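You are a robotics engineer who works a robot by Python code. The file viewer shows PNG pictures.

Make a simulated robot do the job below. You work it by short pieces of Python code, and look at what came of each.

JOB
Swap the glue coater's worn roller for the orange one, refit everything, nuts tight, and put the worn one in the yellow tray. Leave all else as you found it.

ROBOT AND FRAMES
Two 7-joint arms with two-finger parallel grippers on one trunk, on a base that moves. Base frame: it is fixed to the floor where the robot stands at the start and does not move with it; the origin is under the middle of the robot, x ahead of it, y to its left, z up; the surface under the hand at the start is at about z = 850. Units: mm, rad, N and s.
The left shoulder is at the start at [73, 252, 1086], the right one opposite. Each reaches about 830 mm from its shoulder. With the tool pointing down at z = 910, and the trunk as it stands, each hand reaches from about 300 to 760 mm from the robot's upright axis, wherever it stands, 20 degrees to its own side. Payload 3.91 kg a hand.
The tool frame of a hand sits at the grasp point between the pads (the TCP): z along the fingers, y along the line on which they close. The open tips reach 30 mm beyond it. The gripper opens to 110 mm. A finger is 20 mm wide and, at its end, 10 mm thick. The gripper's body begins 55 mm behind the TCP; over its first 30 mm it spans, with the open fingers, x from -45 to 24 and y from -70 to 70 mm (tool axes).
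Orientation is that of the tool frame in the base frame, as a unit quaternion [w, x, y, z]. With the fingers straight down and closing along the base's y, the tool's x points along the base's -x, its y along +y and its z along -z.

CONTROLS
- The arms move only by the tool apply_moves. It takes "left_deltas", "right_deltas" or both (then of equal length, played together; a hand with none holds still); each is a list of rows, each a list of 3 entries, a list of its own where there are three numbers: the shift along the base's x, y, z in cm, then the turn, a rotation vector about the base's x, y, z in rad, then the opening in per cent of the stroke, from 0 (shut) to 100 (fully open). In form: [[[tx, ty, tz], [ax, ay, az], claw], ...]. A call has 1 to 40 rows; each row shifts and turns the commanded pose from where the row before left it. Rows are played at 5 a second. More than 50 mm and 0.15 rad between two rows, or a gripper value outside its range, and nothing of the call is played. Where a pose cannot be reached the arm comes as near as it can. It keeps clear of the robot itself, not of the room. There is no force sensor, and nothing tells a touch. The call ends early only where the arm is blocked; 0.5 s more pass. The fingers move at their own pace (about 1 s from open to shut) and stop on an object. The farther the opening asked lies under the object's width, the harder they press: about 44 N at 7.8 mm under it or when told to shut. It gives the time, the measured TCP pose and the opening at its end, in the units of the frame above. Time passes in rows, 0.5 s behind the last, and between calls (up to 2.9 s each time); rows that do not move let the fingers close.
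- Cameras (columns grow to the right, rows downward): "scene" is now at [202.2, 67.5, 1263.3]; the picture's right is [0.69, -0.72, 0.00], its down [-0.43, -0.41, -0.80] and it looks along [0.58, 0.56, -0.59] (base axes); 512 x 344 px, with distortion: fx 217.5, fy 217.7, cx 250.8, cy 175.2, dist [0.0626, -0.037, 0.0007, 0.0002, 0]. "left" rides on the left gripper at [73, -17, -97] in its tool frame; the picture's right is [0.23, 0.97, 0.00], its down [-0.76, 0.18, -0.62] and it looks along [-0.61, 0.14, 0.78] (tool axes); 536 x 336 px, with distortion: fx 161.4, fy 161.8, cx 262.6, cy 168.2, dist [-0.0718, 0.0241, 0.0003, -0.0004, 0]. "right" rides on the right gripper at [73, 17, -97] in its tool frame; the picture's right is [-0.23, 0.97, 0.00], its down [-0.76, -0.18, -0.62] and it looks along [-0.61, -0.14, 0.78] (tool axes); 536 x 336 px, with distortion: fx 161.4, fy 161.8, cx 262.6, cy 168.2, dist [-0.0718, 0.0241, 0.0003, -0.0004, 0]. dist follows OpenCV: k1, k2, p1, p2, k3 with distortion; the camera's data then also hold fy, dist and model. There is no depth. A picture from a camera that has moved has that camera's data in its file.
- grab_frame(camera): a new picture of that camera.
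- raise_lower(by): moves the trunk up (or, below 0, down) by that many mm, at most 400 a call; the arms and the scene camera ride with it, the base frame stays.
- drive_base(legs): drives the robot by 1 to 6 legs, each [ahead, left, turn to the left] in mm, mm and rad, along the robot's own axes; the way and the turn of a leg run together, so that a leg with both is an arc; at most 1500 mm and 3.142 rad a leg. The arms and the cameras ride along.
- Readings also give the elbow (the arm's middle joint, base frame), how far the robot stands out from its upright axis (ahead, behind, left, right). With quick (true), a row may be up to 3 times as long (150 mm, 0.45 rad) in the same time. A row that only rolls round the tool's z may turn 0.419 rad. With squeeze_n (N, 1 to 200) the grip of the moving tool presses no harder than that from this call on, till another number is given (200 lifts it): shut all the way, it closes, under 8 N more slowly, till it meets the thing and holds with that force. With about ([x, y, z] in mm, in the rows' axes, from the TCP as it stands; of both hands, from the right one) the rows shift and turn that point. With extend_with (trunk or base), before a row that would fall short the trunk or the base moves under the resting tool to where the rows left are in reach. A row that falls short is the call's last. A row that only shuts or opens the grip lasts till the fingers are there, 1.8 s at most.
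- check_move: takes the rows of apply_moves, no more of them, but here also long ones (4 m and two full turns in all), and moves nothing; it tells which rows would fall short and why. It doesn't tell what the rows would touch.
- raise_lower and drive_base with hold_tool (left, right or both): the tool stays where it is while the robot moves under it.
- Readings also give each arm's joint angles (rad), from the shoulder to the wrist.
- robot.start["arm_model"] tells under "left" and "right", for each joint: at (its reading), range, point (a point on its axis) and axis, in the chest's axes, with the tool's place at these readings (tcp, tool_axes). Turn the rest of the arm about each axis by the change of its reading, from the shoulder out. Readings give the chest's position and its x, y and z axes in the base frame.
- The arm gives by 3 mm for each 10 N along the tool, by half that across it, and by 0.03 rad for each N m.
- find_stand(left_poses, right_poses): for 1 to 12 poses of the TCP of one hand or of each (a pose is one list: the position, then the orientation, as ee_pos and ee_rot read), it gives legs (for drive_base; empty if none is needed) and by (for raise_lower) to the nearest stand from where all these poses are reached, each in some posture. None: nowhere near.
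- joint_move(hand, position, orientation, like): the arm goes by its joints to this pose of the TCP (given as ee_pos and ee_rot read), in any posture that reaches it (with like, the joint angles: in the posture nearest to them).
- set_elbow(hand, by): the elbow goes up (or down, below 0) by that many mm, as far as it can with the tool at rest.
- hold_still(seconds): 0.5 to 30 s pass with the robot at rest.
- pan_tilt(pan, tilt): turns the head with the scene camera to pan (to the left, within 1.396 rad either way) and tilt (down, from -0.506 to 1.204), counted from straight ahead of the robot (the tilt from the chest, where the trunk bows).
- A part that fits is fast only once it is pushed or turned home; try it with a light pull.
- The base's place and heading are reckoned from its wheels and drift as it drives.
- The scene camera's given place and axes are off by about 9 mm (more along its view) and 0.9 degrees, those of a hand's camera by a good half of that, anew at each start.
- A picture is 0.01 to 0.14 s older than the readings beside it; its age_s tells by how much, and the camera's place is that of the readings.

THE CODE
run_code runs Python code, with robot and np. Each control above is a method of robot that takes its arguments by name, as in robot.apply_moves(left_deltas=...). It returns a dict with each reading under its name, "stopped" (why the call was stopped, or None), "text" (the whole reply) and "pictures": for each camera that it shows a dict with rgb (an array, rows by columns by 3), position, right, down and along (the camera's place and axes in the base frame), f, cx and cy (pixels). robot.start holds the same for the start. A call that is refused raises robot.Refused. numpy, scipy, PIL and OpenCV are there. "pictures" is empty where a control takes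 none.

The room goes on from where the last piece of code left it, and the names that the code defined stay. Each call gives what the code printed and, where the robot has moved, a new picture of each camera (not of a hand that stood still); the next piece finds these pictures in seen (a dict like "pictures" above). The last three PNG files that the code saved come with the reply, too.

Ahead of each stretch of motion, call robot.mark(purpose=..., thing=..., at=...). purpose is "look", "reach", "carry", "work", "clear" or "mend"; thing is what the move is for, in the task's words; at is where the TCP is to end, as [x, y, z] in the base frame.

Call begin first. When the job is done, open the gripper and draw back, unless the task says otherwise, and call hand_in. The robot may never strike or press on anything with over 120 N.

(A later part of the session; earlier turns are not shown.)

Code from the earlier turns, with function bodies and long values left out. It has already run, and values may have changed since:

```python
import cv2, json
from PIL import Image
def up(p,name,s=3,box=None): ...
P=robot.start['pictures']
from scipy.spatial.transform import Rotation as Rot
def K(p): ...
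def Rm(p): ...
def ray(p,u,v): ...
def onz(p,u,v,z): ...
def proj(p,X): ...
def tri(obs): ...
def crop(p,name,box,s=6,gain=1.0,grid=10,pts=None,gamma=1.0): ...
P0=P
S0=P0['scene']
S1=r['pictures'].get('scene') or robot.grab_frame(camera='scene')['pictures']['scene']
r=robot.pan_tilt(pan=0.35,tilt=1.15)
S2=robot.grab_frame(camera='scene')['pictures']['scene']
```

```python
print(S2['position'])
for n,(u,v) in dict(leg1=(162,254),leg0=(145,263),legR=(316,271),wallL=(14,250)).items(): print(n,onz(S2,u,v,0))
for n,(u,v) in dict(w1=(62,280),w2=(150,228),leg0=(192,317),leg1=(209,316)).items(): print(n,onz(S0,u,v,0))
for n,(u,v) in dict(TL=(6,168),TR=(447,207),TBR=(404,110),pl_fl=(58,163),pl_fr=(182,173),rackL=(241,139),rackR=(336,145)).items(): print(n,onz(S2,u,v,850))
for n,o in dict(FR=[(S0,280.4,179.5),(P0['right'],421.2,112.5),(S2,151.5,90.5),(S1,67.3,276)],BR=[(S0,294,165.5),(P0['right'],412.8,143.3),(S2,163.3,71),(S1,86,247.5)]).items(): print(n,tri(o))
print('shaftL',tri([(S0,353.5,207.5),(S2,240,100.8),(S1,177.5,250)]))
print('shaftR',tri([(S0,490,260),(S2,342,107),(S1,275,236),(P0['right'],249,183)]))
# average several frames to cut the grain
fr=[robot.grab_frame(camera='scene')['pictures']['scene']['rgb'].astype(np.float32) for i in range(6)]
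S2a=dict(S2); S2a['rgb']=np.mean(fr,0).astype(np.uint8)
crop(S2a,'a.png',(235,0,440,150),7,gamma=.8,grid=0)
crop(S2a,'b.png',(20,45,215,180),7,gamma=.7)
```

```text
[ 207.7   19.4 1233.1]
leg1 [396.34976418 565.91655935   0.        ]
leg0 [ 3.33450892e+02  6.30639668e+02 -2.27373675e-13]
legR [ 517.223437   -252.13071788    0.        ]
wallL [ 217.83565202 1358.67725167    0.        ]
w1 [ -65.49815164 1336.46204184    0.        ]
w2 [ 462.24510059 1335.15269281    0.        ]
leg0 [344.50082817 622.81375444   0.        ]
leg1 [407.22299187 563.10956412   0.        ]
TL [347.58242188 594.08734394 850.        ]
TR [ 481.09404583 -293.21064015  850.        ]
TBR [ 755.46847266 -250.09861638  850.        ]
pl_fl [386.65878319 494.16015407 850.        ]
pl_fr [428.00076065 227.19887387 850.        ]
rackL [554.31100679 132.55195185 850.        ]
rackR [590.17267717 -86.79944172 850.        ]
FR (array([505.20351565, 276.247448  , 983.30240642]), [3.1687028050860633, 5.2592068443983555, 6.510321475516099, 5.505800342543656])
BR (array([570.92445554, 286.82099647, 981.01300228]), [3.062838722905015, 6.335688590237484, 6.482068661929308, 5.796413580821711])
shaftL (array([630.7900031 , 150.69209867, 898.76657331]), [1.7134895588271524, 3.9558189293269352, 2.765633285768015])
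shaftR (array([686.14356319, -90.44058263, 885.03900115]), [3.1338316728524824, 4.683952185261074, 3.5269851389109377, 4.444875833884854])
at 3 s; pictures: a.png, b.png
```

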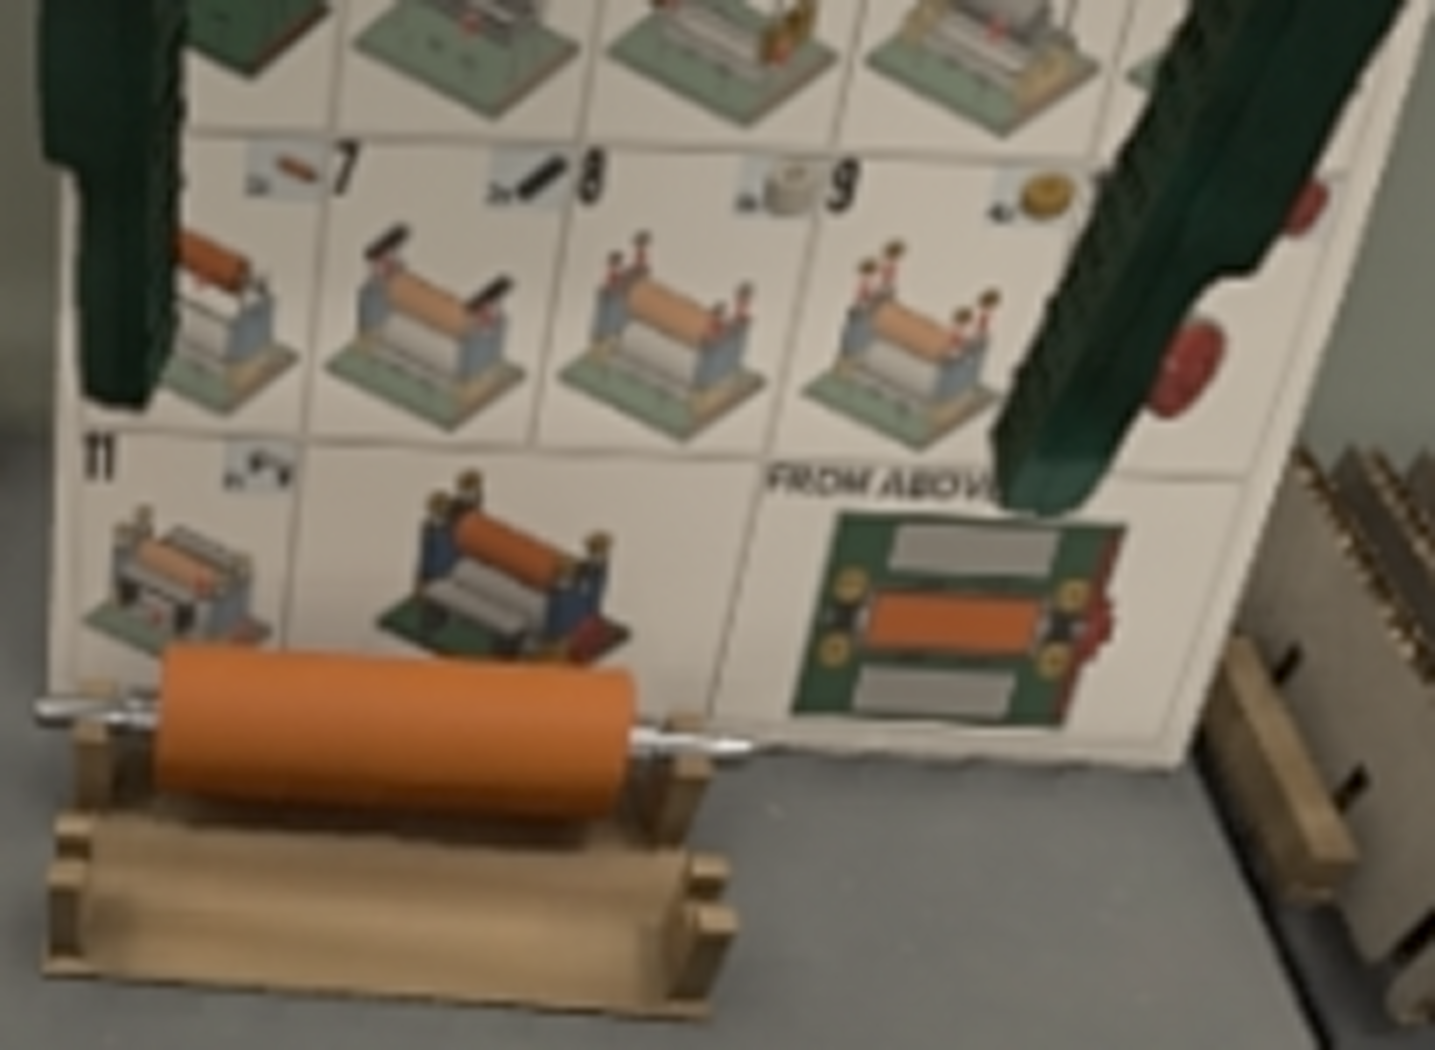

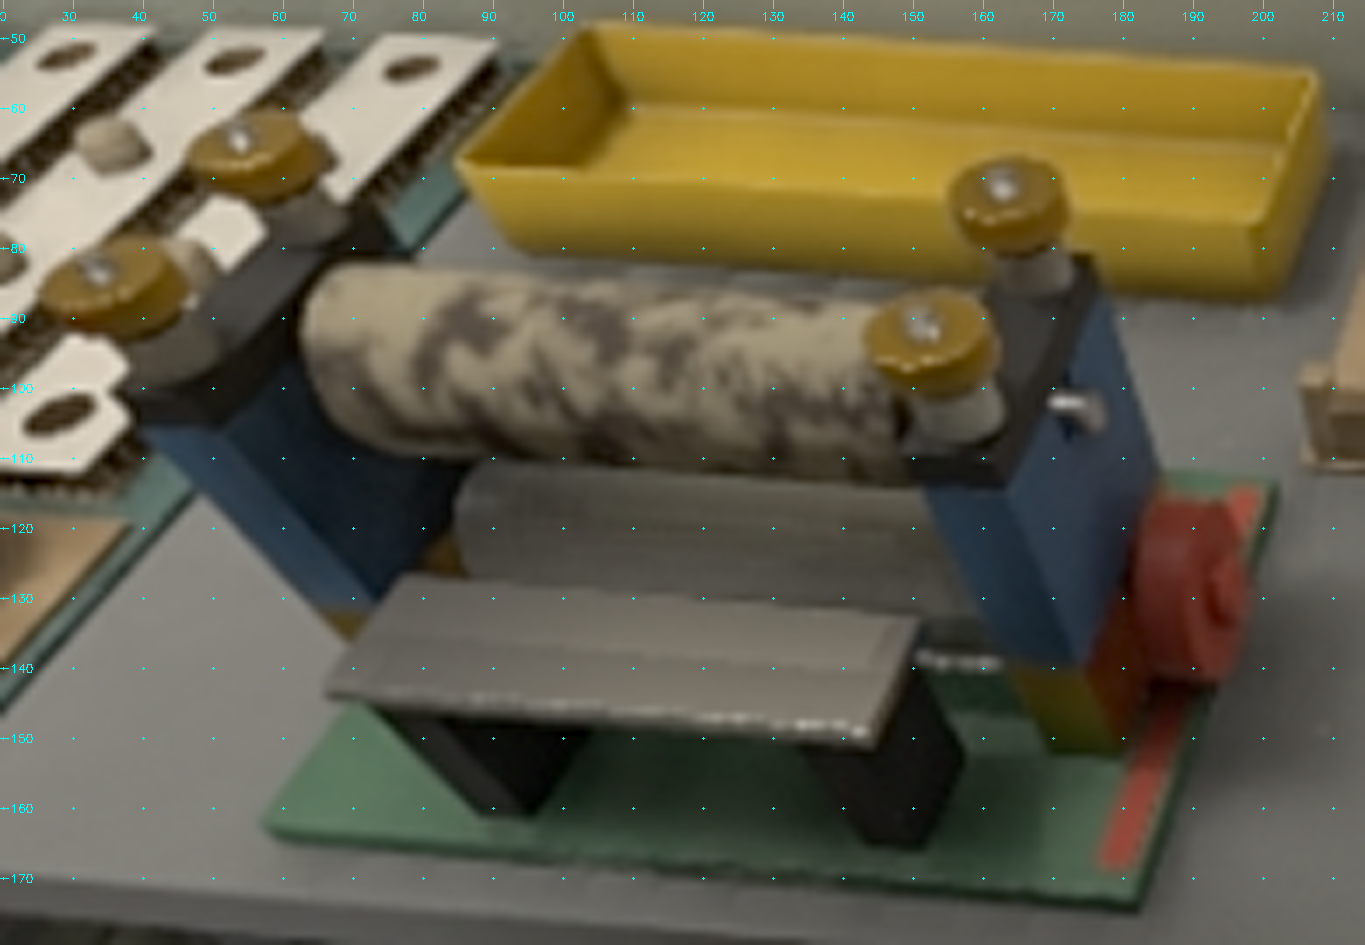

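```python
robot.mark(purpose='reach',thing='glue coater',at=[459,420,1150])
r=robot.drive_base(legs=[[58,344,0.151]])
print(r['text'])
robot.mark(purpose='look',thing='glue coater')
r=robot.pan_tilt(pan=-0.25,tilt=0.85)
def grab(c,n=4):
    ps=[robot.grab_frame(camera=c)['pictures'][c] for i in range(n)]
    p=dict(ps[-1]); p['rgb']=np.mean([q['rgb'].astype(np.float32) for q in ps],0).round().astype(np.uint8); return p
S3=grab('scene'); R1=grab('right')
crop(S3,'a.png',(0,0,512,344),3,grid=50,gamma=.7)
crop(R1,'b.png',(0,0,536,336),3,grid=50,gamma=.7)
```

```text
time_s: 6.4
left_ee_pos: [312.7, 828.0, 1146.2]
left_ee_rot: [0.001, -0.073, 0.997, -0.001]
left_opening: 109.8
left_joint angles: [0.738, 2.115, 0.216, 1.934, 2.236, -1.74, 0.428]
left_elbow: [17.5, 887.2, 1262.8]
right_ee_pos: [453.9, 420.9, 1151.8]
right_ee_rot: [0.0, -0.072, 0.997, -0.001]
right_opening: 109.8
right_joint angles: [2.525, 0.15, -1.302, 1.491, -1.162, 1.909, -1.676]
right_elbow: [440.2, 136.1, 1227.8]
trunk travel left (down, up): [-350.0, 164.0]
robot x, y, heading: [27.7, 352.0, 0.146]
stands out: [480.0, 306.0, 613.0, 340.0]
chest position: [83.7, 359.8, 1096.4]
chest axes: [[0.8507, 0.1231, -0.511], [-0.1439, 0.9896, -0.0011], [0.5055, 0.0745, 0.8596]]
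head pan, tilt: [0.251, 0.976]
at 8 s; pictures: scene, right, left, a.png, b.png
```

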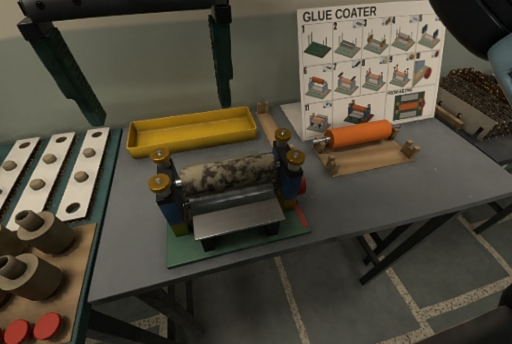

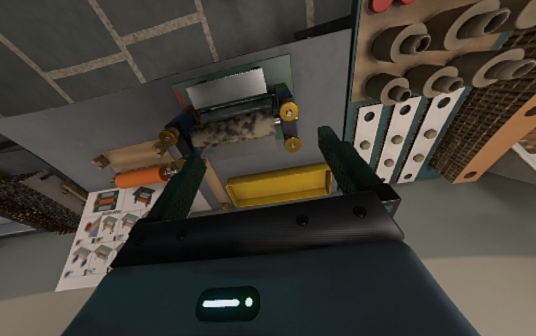

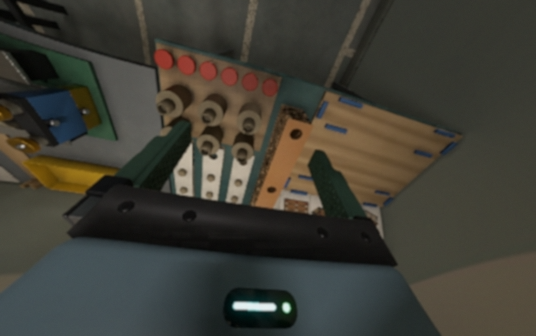

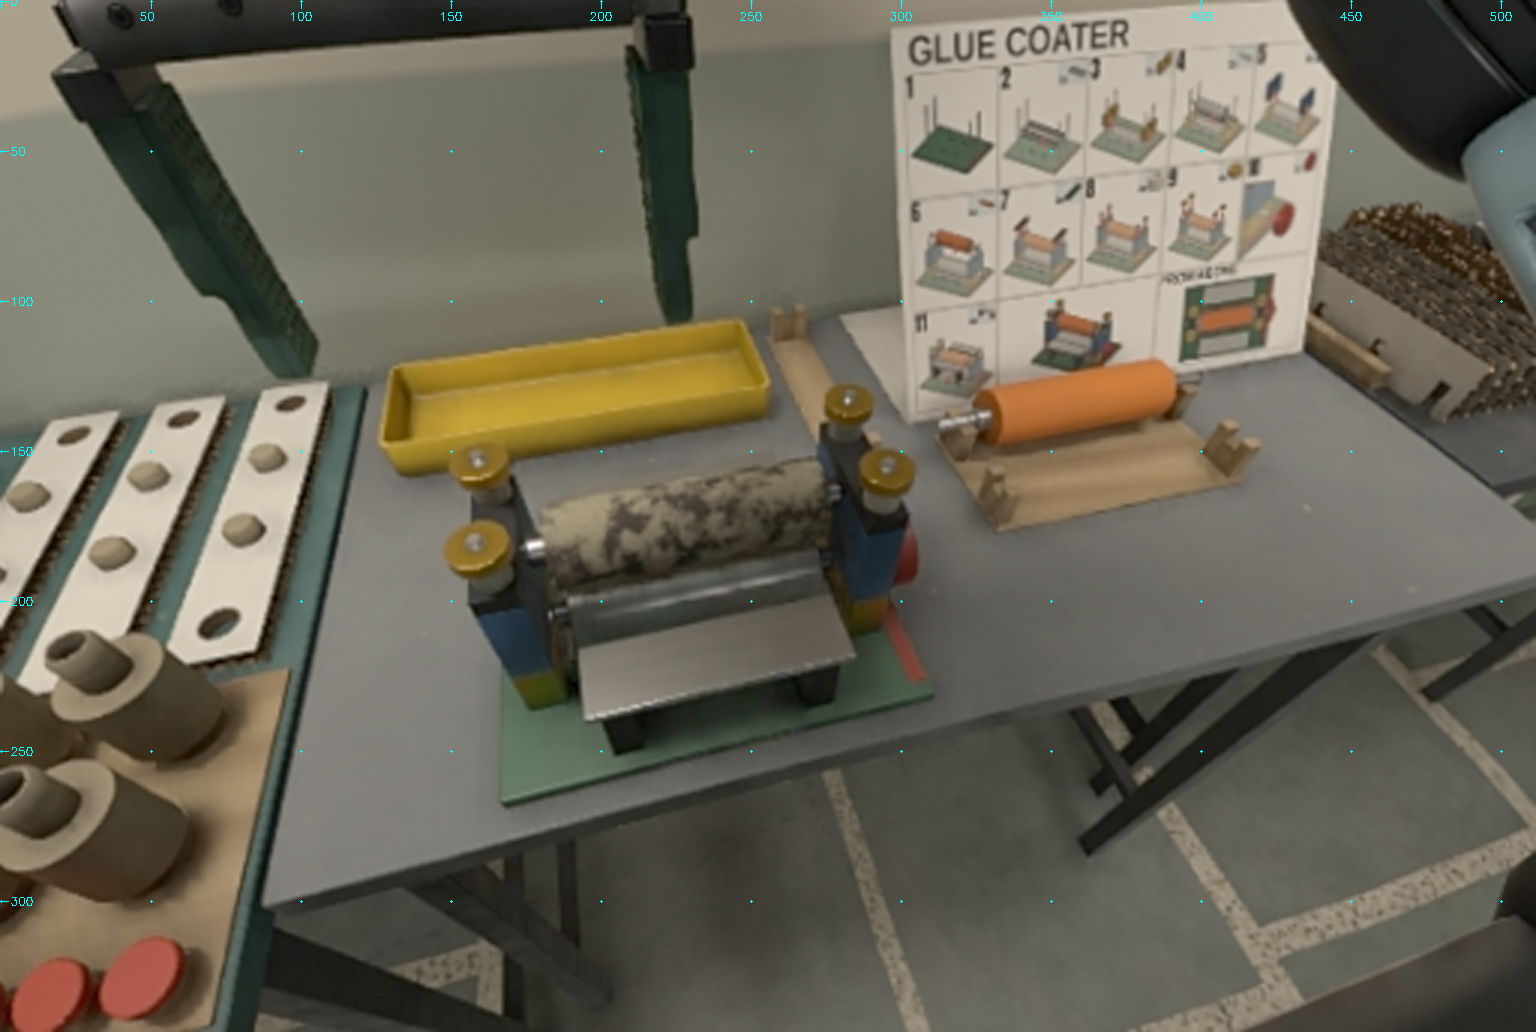

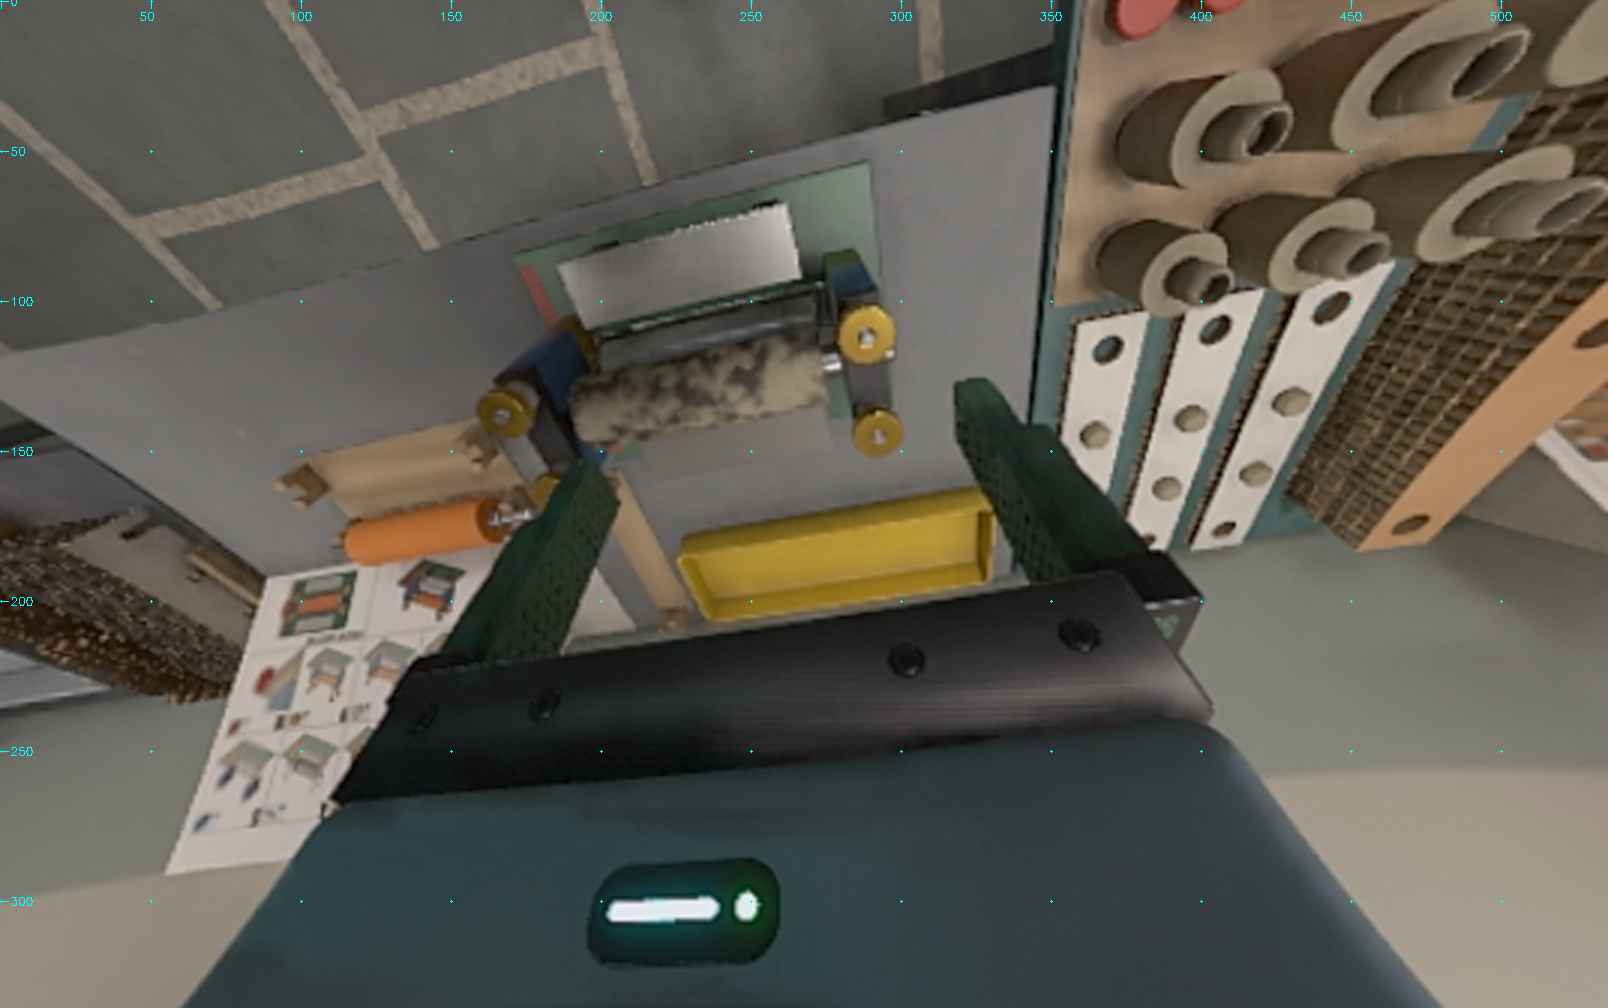

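```python
print(r['text'])
crop(S3,'a.png',(135,115,320,275),8,gamma=.7)
crop(R1,'b.png',(150,45,315,180),9,gamma=.7)
crop(S3,'c.png',(290,0,450,180),8,gamma=.8)
```

```text
time_s: 7.7
left_ee_pos: [312.8, 825.8, 1147.8]
left_ee_rot: [0.001, -0.073, 0.997, 0.0]
left_opening: 109.8
left_joint angles: [0.738, 2.117, 0.216, 1.934, 2.236, -1.74, 0.428]
left_elbow: [17.5, 887.2, 1262.8]
right_ee_pos: [454.3, 420.7, 1151.1]
right_ee_rot: [0.0, -0.072, 0.997, 0.0]
right_opening: 109.8
right_joint angles: [2.525, 0.15, -1.302, 1.491, -1.162, 1.909, -1.676]
right_elbow: [441.8, 133.2, 1226.1]
trunk travel left (down, up): [-350.0, 164.0]
robot x, y, heading: [27.7, 351.7, 0.146]
stands out: [480.0, 306.0, 612.0, 341.0]
chest position: [83.4, 358.1, 1097.3]
chest axes: [[0.8506, 0.1236, -0.5112], [-0.1438, 0.9896, 0.0], [0.5058, 0.0735, 0.8595]]
head pan, tilt: [-0.25, 0.852]
at 8 s; pictures: a.png, b.png, c.png
```

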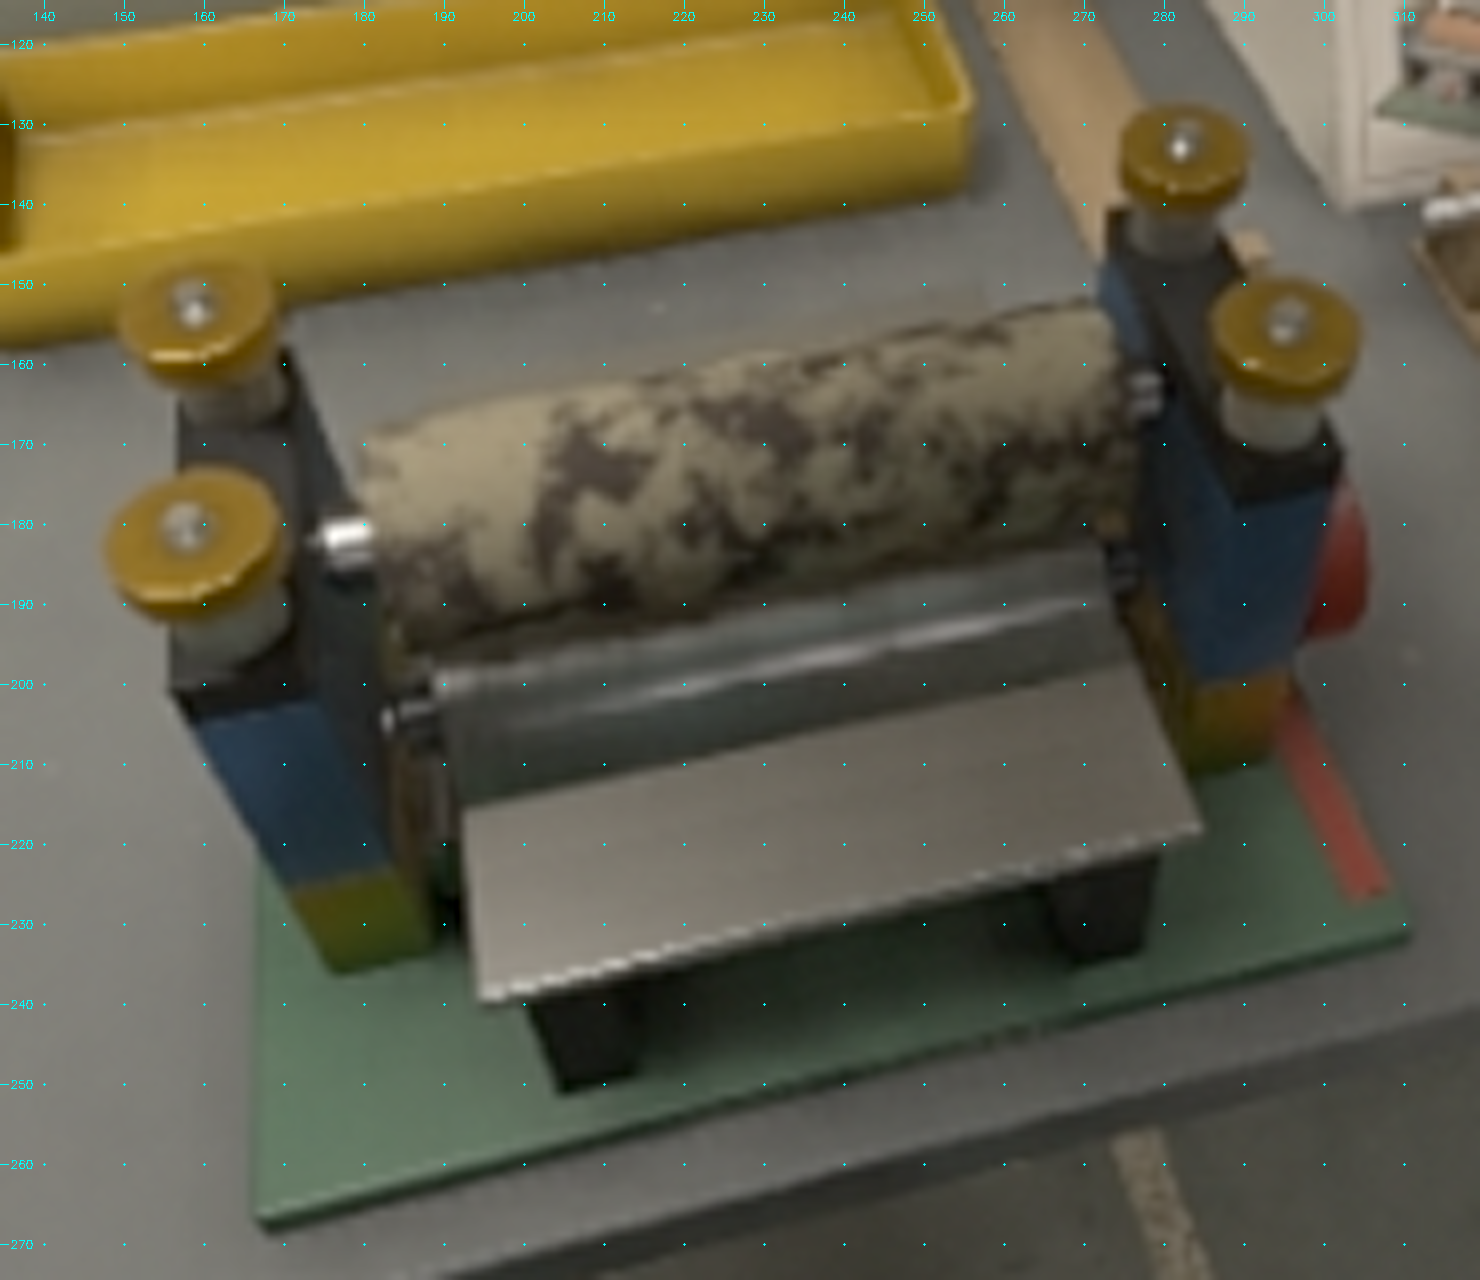

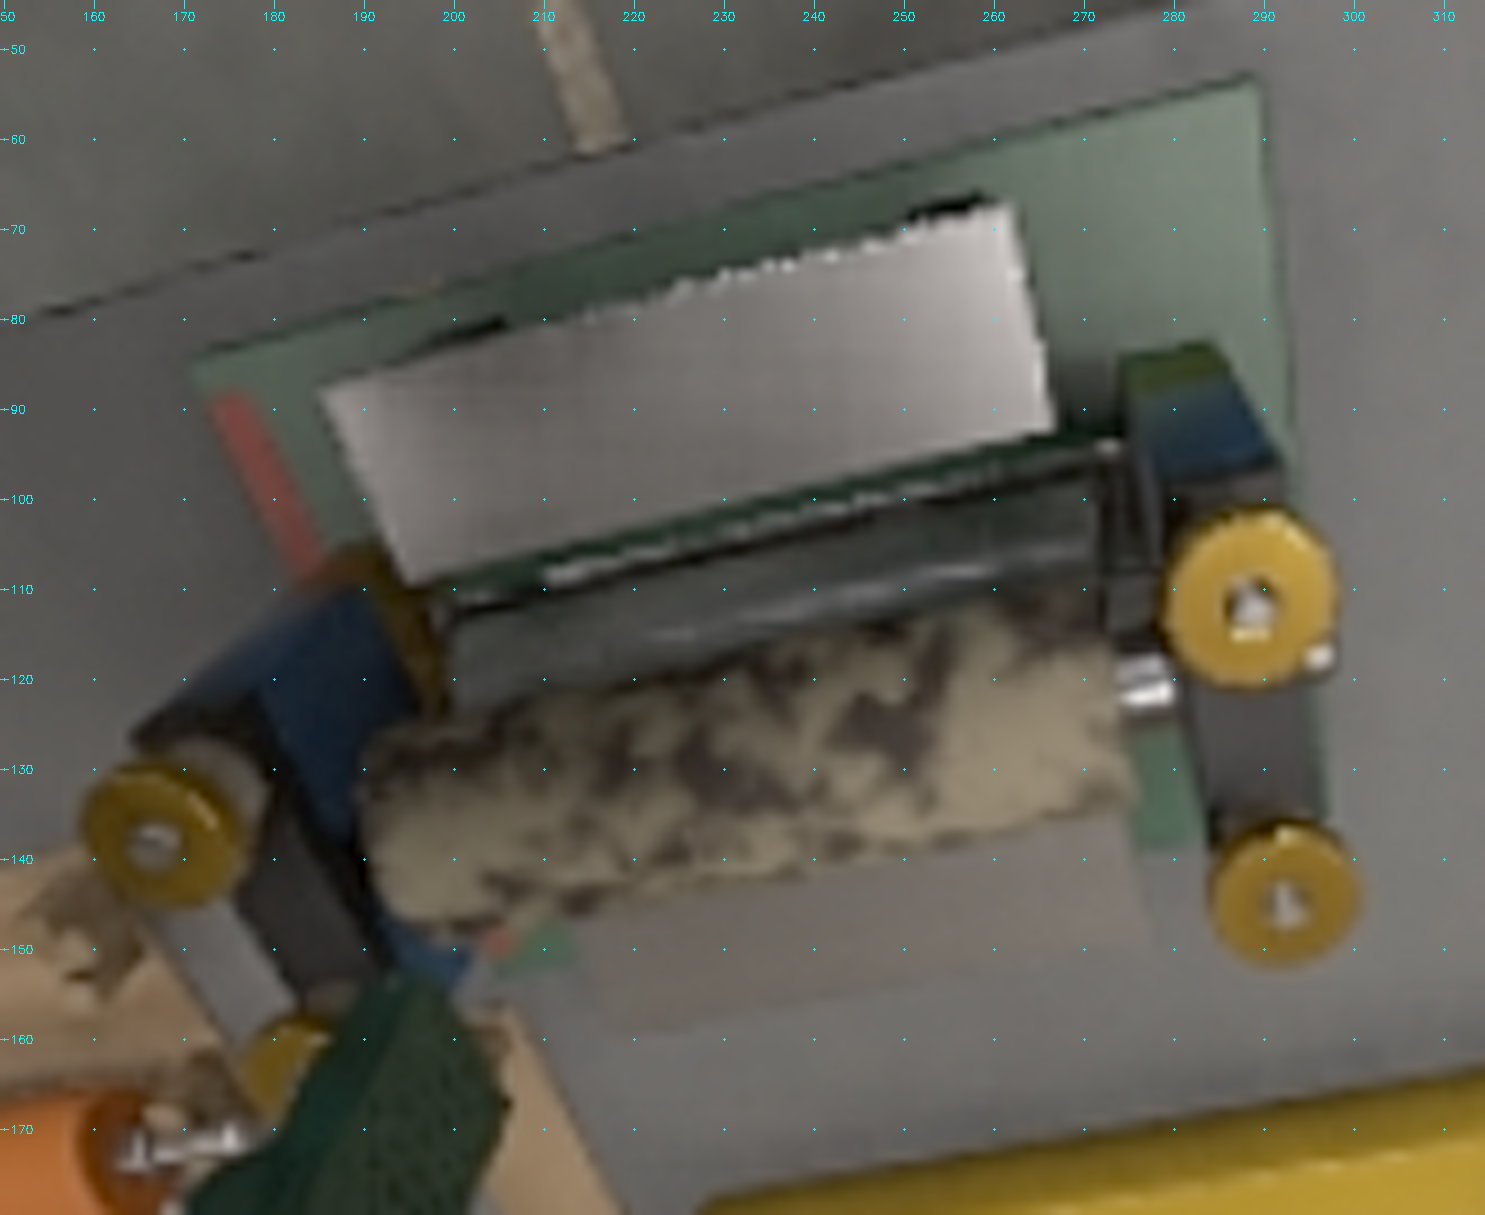

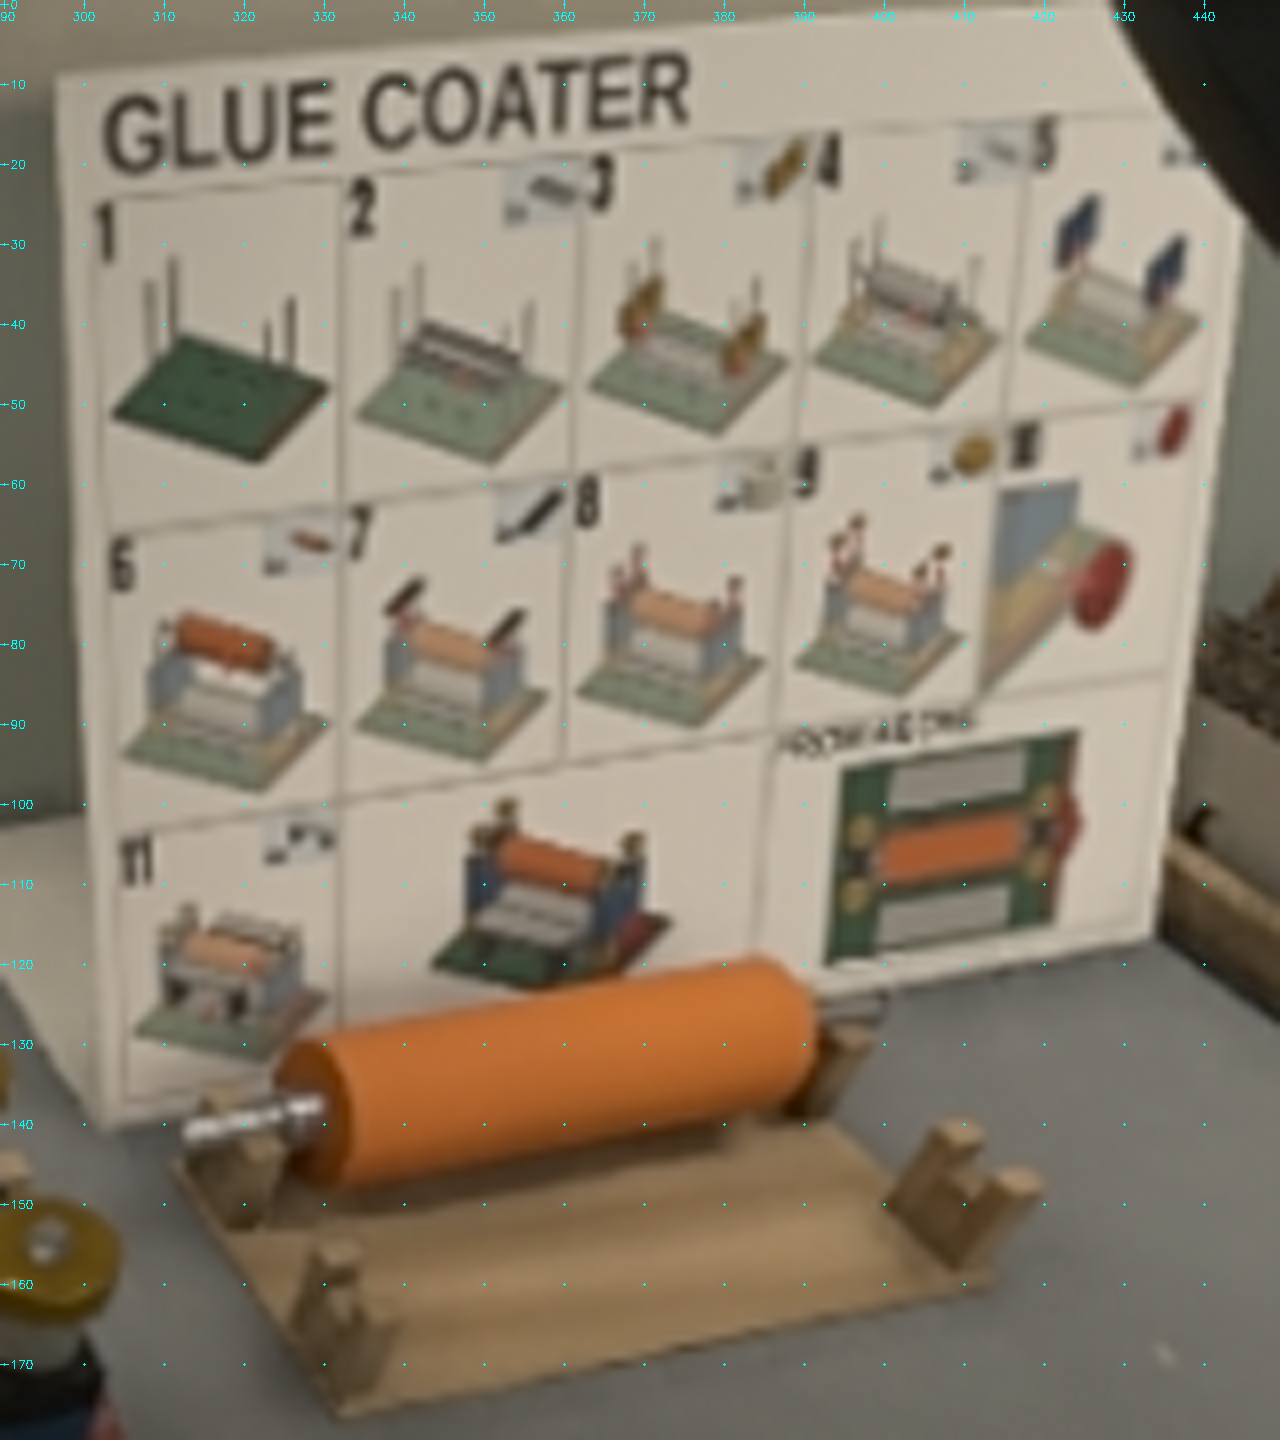

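```python
R0=P0['right']
obs=dict(FL=[(S3,157.7,179.5),(R1,288.6,112.3),(S0,203.8,148.2),(S2,33.8,82.7)],
BL=[(S3,158.7,151.5),(R1,292.7,145.3),(S0,220.3,139.5),(S2,53.7,63.7)],
FR=[(S3,295.5,154.2),(R1,166.6,138.3),(R0,421.2,112.5),(S0,280.4,179.5),(S2,151.5,90.5)],
BR=[(S3,282.7,131.7),(R0,412.8,143.3),(S0,294,165.5),(S2,163.3,71)])
np.set_printoptions(precision=2,suppress=True,linewidth=160)
for k,o in obs.items():
    X,e=tri(o);print(k,X,np.round(e,1)); X,e=tri(o[:2]);print('  2',X,np.round(e,1))
print('FR hand only',tri(obs['FR'][1:3]))
for z in (975,980,985,990): print(z,[onz(R1,*obs[k][1][1:],z) for k in ('FL','BL','FR')])
# nut diameter
print(np.linalg.norm(onz(R1,279,111,975)-onz(R1,298.2,110.5,975)))
```

```text
FL [ 457.47  465.55 1006.92] [ 3.5 11.9  2.9  7.3]
  2 [ 466.28  466.08 1001.55] [6.9 6.9]
BL [ 514.05  472.68 1008.46] [ 3.9 11.9  4.1  6.8]
  2 [ 523.62  473.38 1004.91] [7. 7.]
FR [ 491.3   259.22 1003.47] [2.9 7.4 8.2 4.1 8.3]
  2 [ 489.42  260.58 1010.11] [4.6 4.6]
BR [555.33 271.66 997.59] [2.9 8.3 2.8 7.6]
  2 [562.39 267.51 994.27] [0.2 0.2]
FR hand only (array([ 495.53,  251.36, 1004.75]), [0.42947374205964195, 0.4294737420597613])
975 [array([479.74, 463.83, 975.  ]), array([546.  , 472.72, 975.  ]), array([509.02, 230.21, 975.  ])]
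980 [array([477.92, 463.16, 980.  ]), array([542.98, 471.89, 980.  ]), array([506.67, 233.79, 980.  ])]
985 [array([476.11, 462.48, 985.  ]), array([539.96, 471.05, 985.  ]), array([504.33, 237.37, 985.  ])]
990 [array([474.29, 461.81, 990.  ]), array([536.94, 470.21, 990.  ]), array([501.98, 240.96, 990.  ])]
32.869985543890884
at 8 s; pictures: none, as the robot has not moved
```

```python
RD=np.diag([-1.,1,-1])
def q2R(q): return Rot.from_quat([q[1],q[2],q[3],q[0]]).as_matrix()
def Rz(a): return Rot.from_rotvec([0,0,a]).as_matrix()
class St: pass
st=St(); st.last=r; st.p=np.array(r['right_ee_pos'],float); st.R=q2R(r['right_ee_rot']); st.psi=0.1445; st.g=100.; st.tilt=0.
PH=0.15
def Rof(psi,tilt=0.): # tilt>0: fingers lean forward (away from the robot)
    return Rot.from_rotvec(-tilt*np.array([-np.sin(PH),np.cos(PH),0])).as_matrix()@Rz(psi)@RD
def meas(r=None):
    r=r or st.last; p=np.array(r['right_ee_pos'],float); R=q2R(r['right_ee_rot']); return p,R
def show(r):
    p,R=meas(r); e=Rot.from_matrix(R@st.R.T).as_rotvec()
    print('t',r['time_s'],'p',p,'dp',p-st.p,'drot',np.round(e,3).tolist(),'psi %.2f'%st.psi,'open',r['right_opening'],'q',r['right_joint angles'],'STOP '+str(r['stopped']) if r['stopped'] else '')
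def mkrows(wps,step=30.,rstep=0.148):
    # wps: list of dict(p,psi,tilt,g,n); returns rows and the final state
    p,R,psi,tilt,g=st.p.copy(),st.R.copy(),st.psi,st.tilt,st.g; rows=[]
    for w in wps:
        p1=np.array(w.get('p',p),float); psi1=w.get('psi',psi); t1=w.get('tilt',tilt); g1=w.get('g',g)
        n=w.get('n') or max(1,int(np.ceil(np.linalg.norm(p1-p)/w.get('step',step)-1e-9)),int(np.ceil(np.hypot(psi1-psi,t1-tilt)/w.get('rstep',rstep)-1e-9)))
        for i in range(1,n+1):
            Rn=Rof(psi+(psi1-psi)*i/n,tilt+(t1-tilt)*i/n)
            rows.append([list((p1-p)/n/10),list(Rot.from_matrix(Rn@R.T).as_rotvec()),float(g1 if w.get('gnow') else g+(g1-g)*i/n)]); R=Rn
        p,psi,tilt,g=p1,psi1,t1,g1
    return rows,(p,R,psi,tilt,g)
def go(wps,quiet=False,**kw):
    rows,fin=mkrows(wps,**{k:kw.pop(k) for k in('step','rstep') if k in kw})
    assert len(rows)<=40,len(rows)
    r=robot.apply_moves(right_deltas=rows,**kw)
    st.p,st.R,st.psi,st.tilt,st.g=fin; st.last=r
    if not quiet or r['stopped']: show(r)
    return r
def chk(wps):
    rows,_=mkrows(wps,step=200,rstep=0.6); r=robot.check_move(right_deltas=rows); print(r['text'])
views=[]
def snap(n=3):
    ps=[robot.grab_frame(camera='right') for i in range(n)]
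    p=dict(ps[-1]['pictures']['right']); p['rgb']=np.mean([q['pictures']['right']['rgb'].astype(np.float32) for q in ps],0).round().astype(np.uint8)
    src=ps[-1] if 'right_ee_pos' in ps[-1] else st.last
    p['tp'],p['tR']=meas(src); p['open']=src['right_opening']; views.append(p); return p
V0=snap()
print(V0['tp'],V0['position'],(V0['position']-V0['tp'])@V0['tR'], V0['tR'].T@Rm(V0))
robot.mark(purpose='reach',thing='front left nut',at=[470,461,1020])
r=go([dict(p=[466,452,1115],psi=-1.3,g=60)])
V1=snap(); print(r['text'])
crop(V1,'a.png',(0,0,536,230),3,grid=20,gamma=.7)
```

```text
[ 454.3  420.7 1151.1] [ 380.2  426.8 1249.4] [ 72.45  16.68 -98.3 ] [[-0.22 -0.76 -0.61]
 [ 0.97 -0.18 -0.14]
 [-0.   -0.62  0.78]]
t 10.0 p [ 468.3  450.6 1115.6] dp [ 2.3 -1.4  0.6] drot [0.002, 0.003, -0.004] psi -1.30 open 66.3 q [2.653, 0.101, -1.593, 1.433, -1.031, 1.674, -0.339] 
time_s: 10.0
left_ee_pos: [312.8, 825.9, 1147.8]
left_ee_rot: [0.001, -0.072, 0.997, 0.0]
left_opening: 109.8
left_joint angles: [0.738, 2.117, 0.216, 1.934, 2.236, -1.742, 0.428]
left_elbow: [17.5, 887.2, 1262.8]
right_ee_pos: [468.3, 450.6, 1115.6]
right_ee_rot: [-0.002, 0.607, 0.795, 0.0]
right_opening: 66.3
right_joint angles: [2.653, 0.101, -1.593, 1.433, -1.031, 1.674, -0.339]
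right_elbow: [419.8, 148.5, 1259.0]
right joints allow a turn about the tool's z of: [3.491, -2.793]
trunk travel left (down, up): [-350.0, 164.0]
robot x, y, heading: [27.7, 351.7, 0.146]
stands out: [508.0, 306.0, 612.0, 320.0]
chest position: [83.5, 358.2, 1097.1]
chest axes: [[0.8504, 0.1235, -0.5114], [-0.1438, 0.9896, -0.0001], [0.5061, 0.0736, 0.8593]]
head pan, tilt: [-0.25, 0.852]
at 10 s; pictures: scene, right, a.png
```

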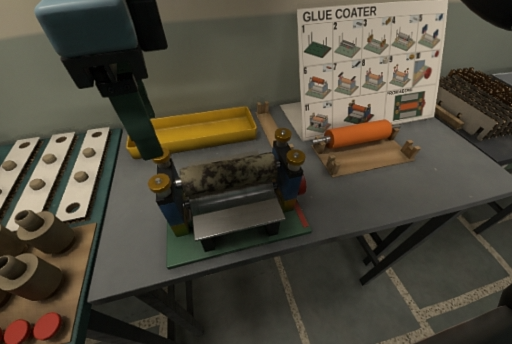

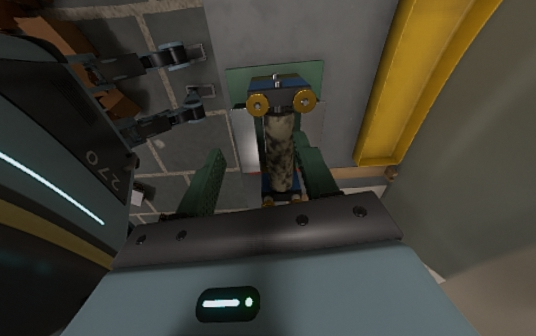

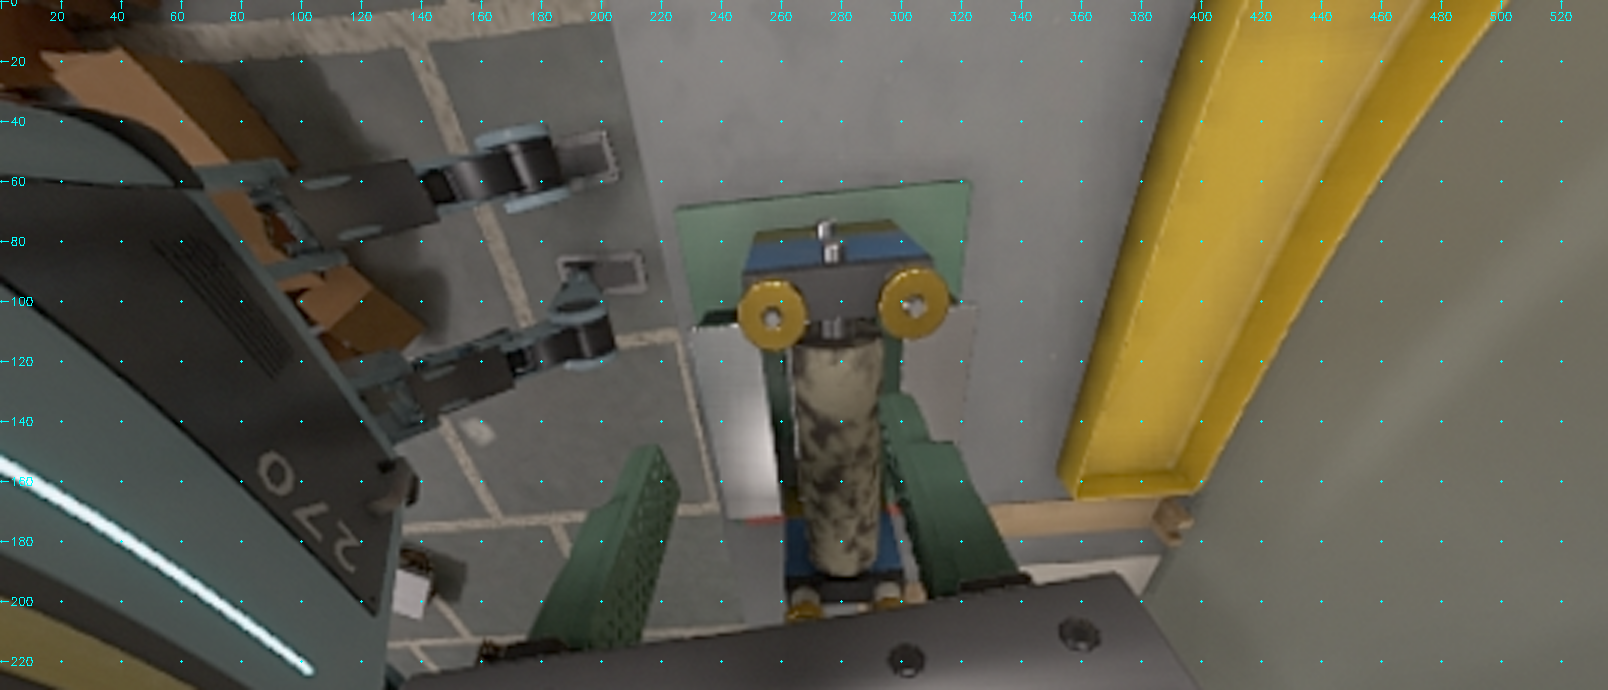

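```python
print((V1['position']-V1['tp'])@V1['tR'], Rot.from_matrix((V0['tR'].T@Rm(V0)).T@(V1['tR'].T@Rm(V1))).as_rotvec()*1000)
X,e=tri([(V0,288.6,112.3),(V1,257.2,105.6)]);print('FL',X,e)
X,e=tri([(V0,292.7,145.3),(V1,304.2,101.2)]);print('BL',X,e)
r=go([dict(p=[467,460,1085],psi=-2.7,g=50)])
V2=snap()
print((V2['position']-V2['tp'])@V2['tR'], Rot.from_matrix((V0['tR'].T@Rm(V0)).T@(V2['tR'].T@Rm(V2))).as_rotvec()*1000)
crop(V1,'a.png',(215,50,335,150),10,gamma=.7)
crop(V2,'b.png',(0,0,536,230),3,grid=20,gamma=.7)
```

```text
[ 72.99  16.81 -98.81] [-2.13 -3.32  0.91]
FL [ 462.99  460.63 1013.84] [3.291808324806212, 3.2918083248061176]
BL [ 520.31  468.16 1012.44] [3.250249021961737, 3.250249021961772]
t 12.8 p [ 467.9  458.8 1085.4] dp [ 0.9 -1.2  0.4] drot [0.004, 0.001, 0.002] psi -2.70 open 55.6 q [2.704, 0.079, -1.733, 1.47, -0.969, 1.534, 1.033] 
[ 73.71  17.32 -96.  ] [-1.26 -2.71  3.26]
at 13 s; pictures: scene, right, a.png, b.png
```

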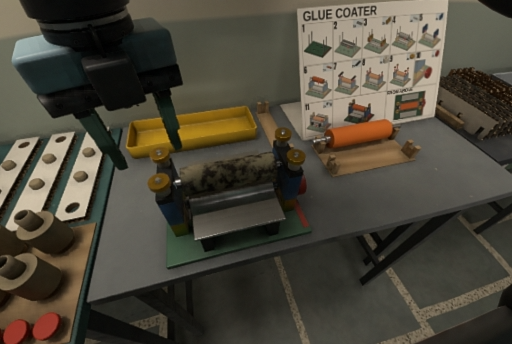

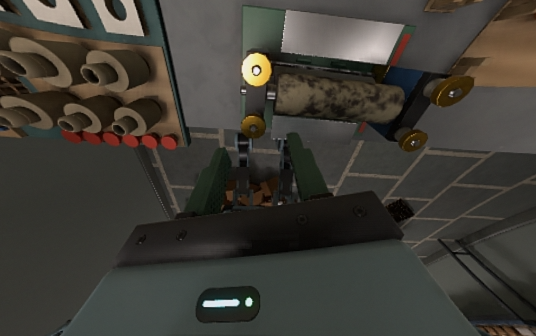

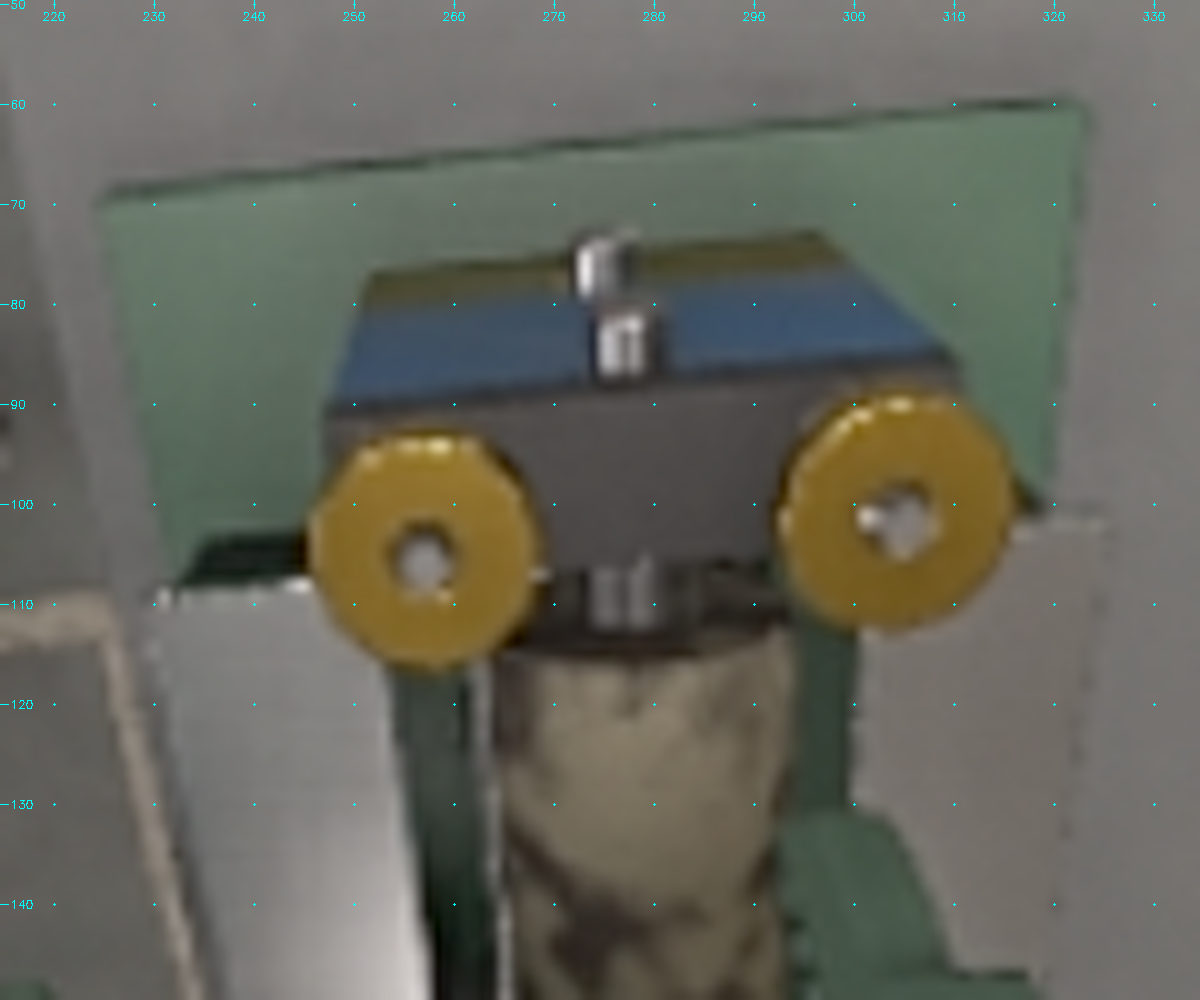

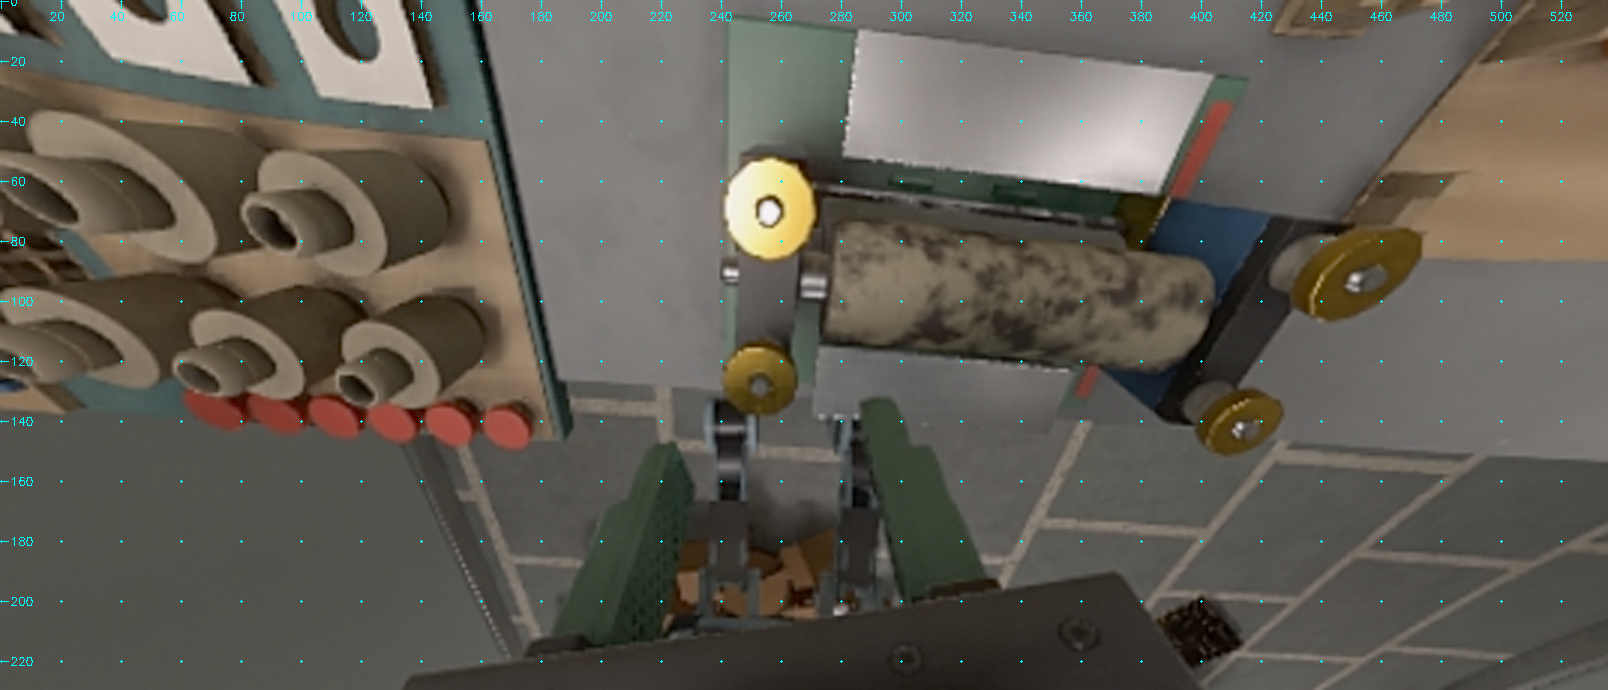

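```python
crop(V2,'a.png',(205,0,345,165),8,gamma=.8)
crop(V2,'b.png',(340,10,485,160),8,gamma=.7)
crop(V1,'c.png',(195,120,335,220),9,gamma=.7)
```

```text
at 13 s; pictures: a.png, b.png, c.png
```

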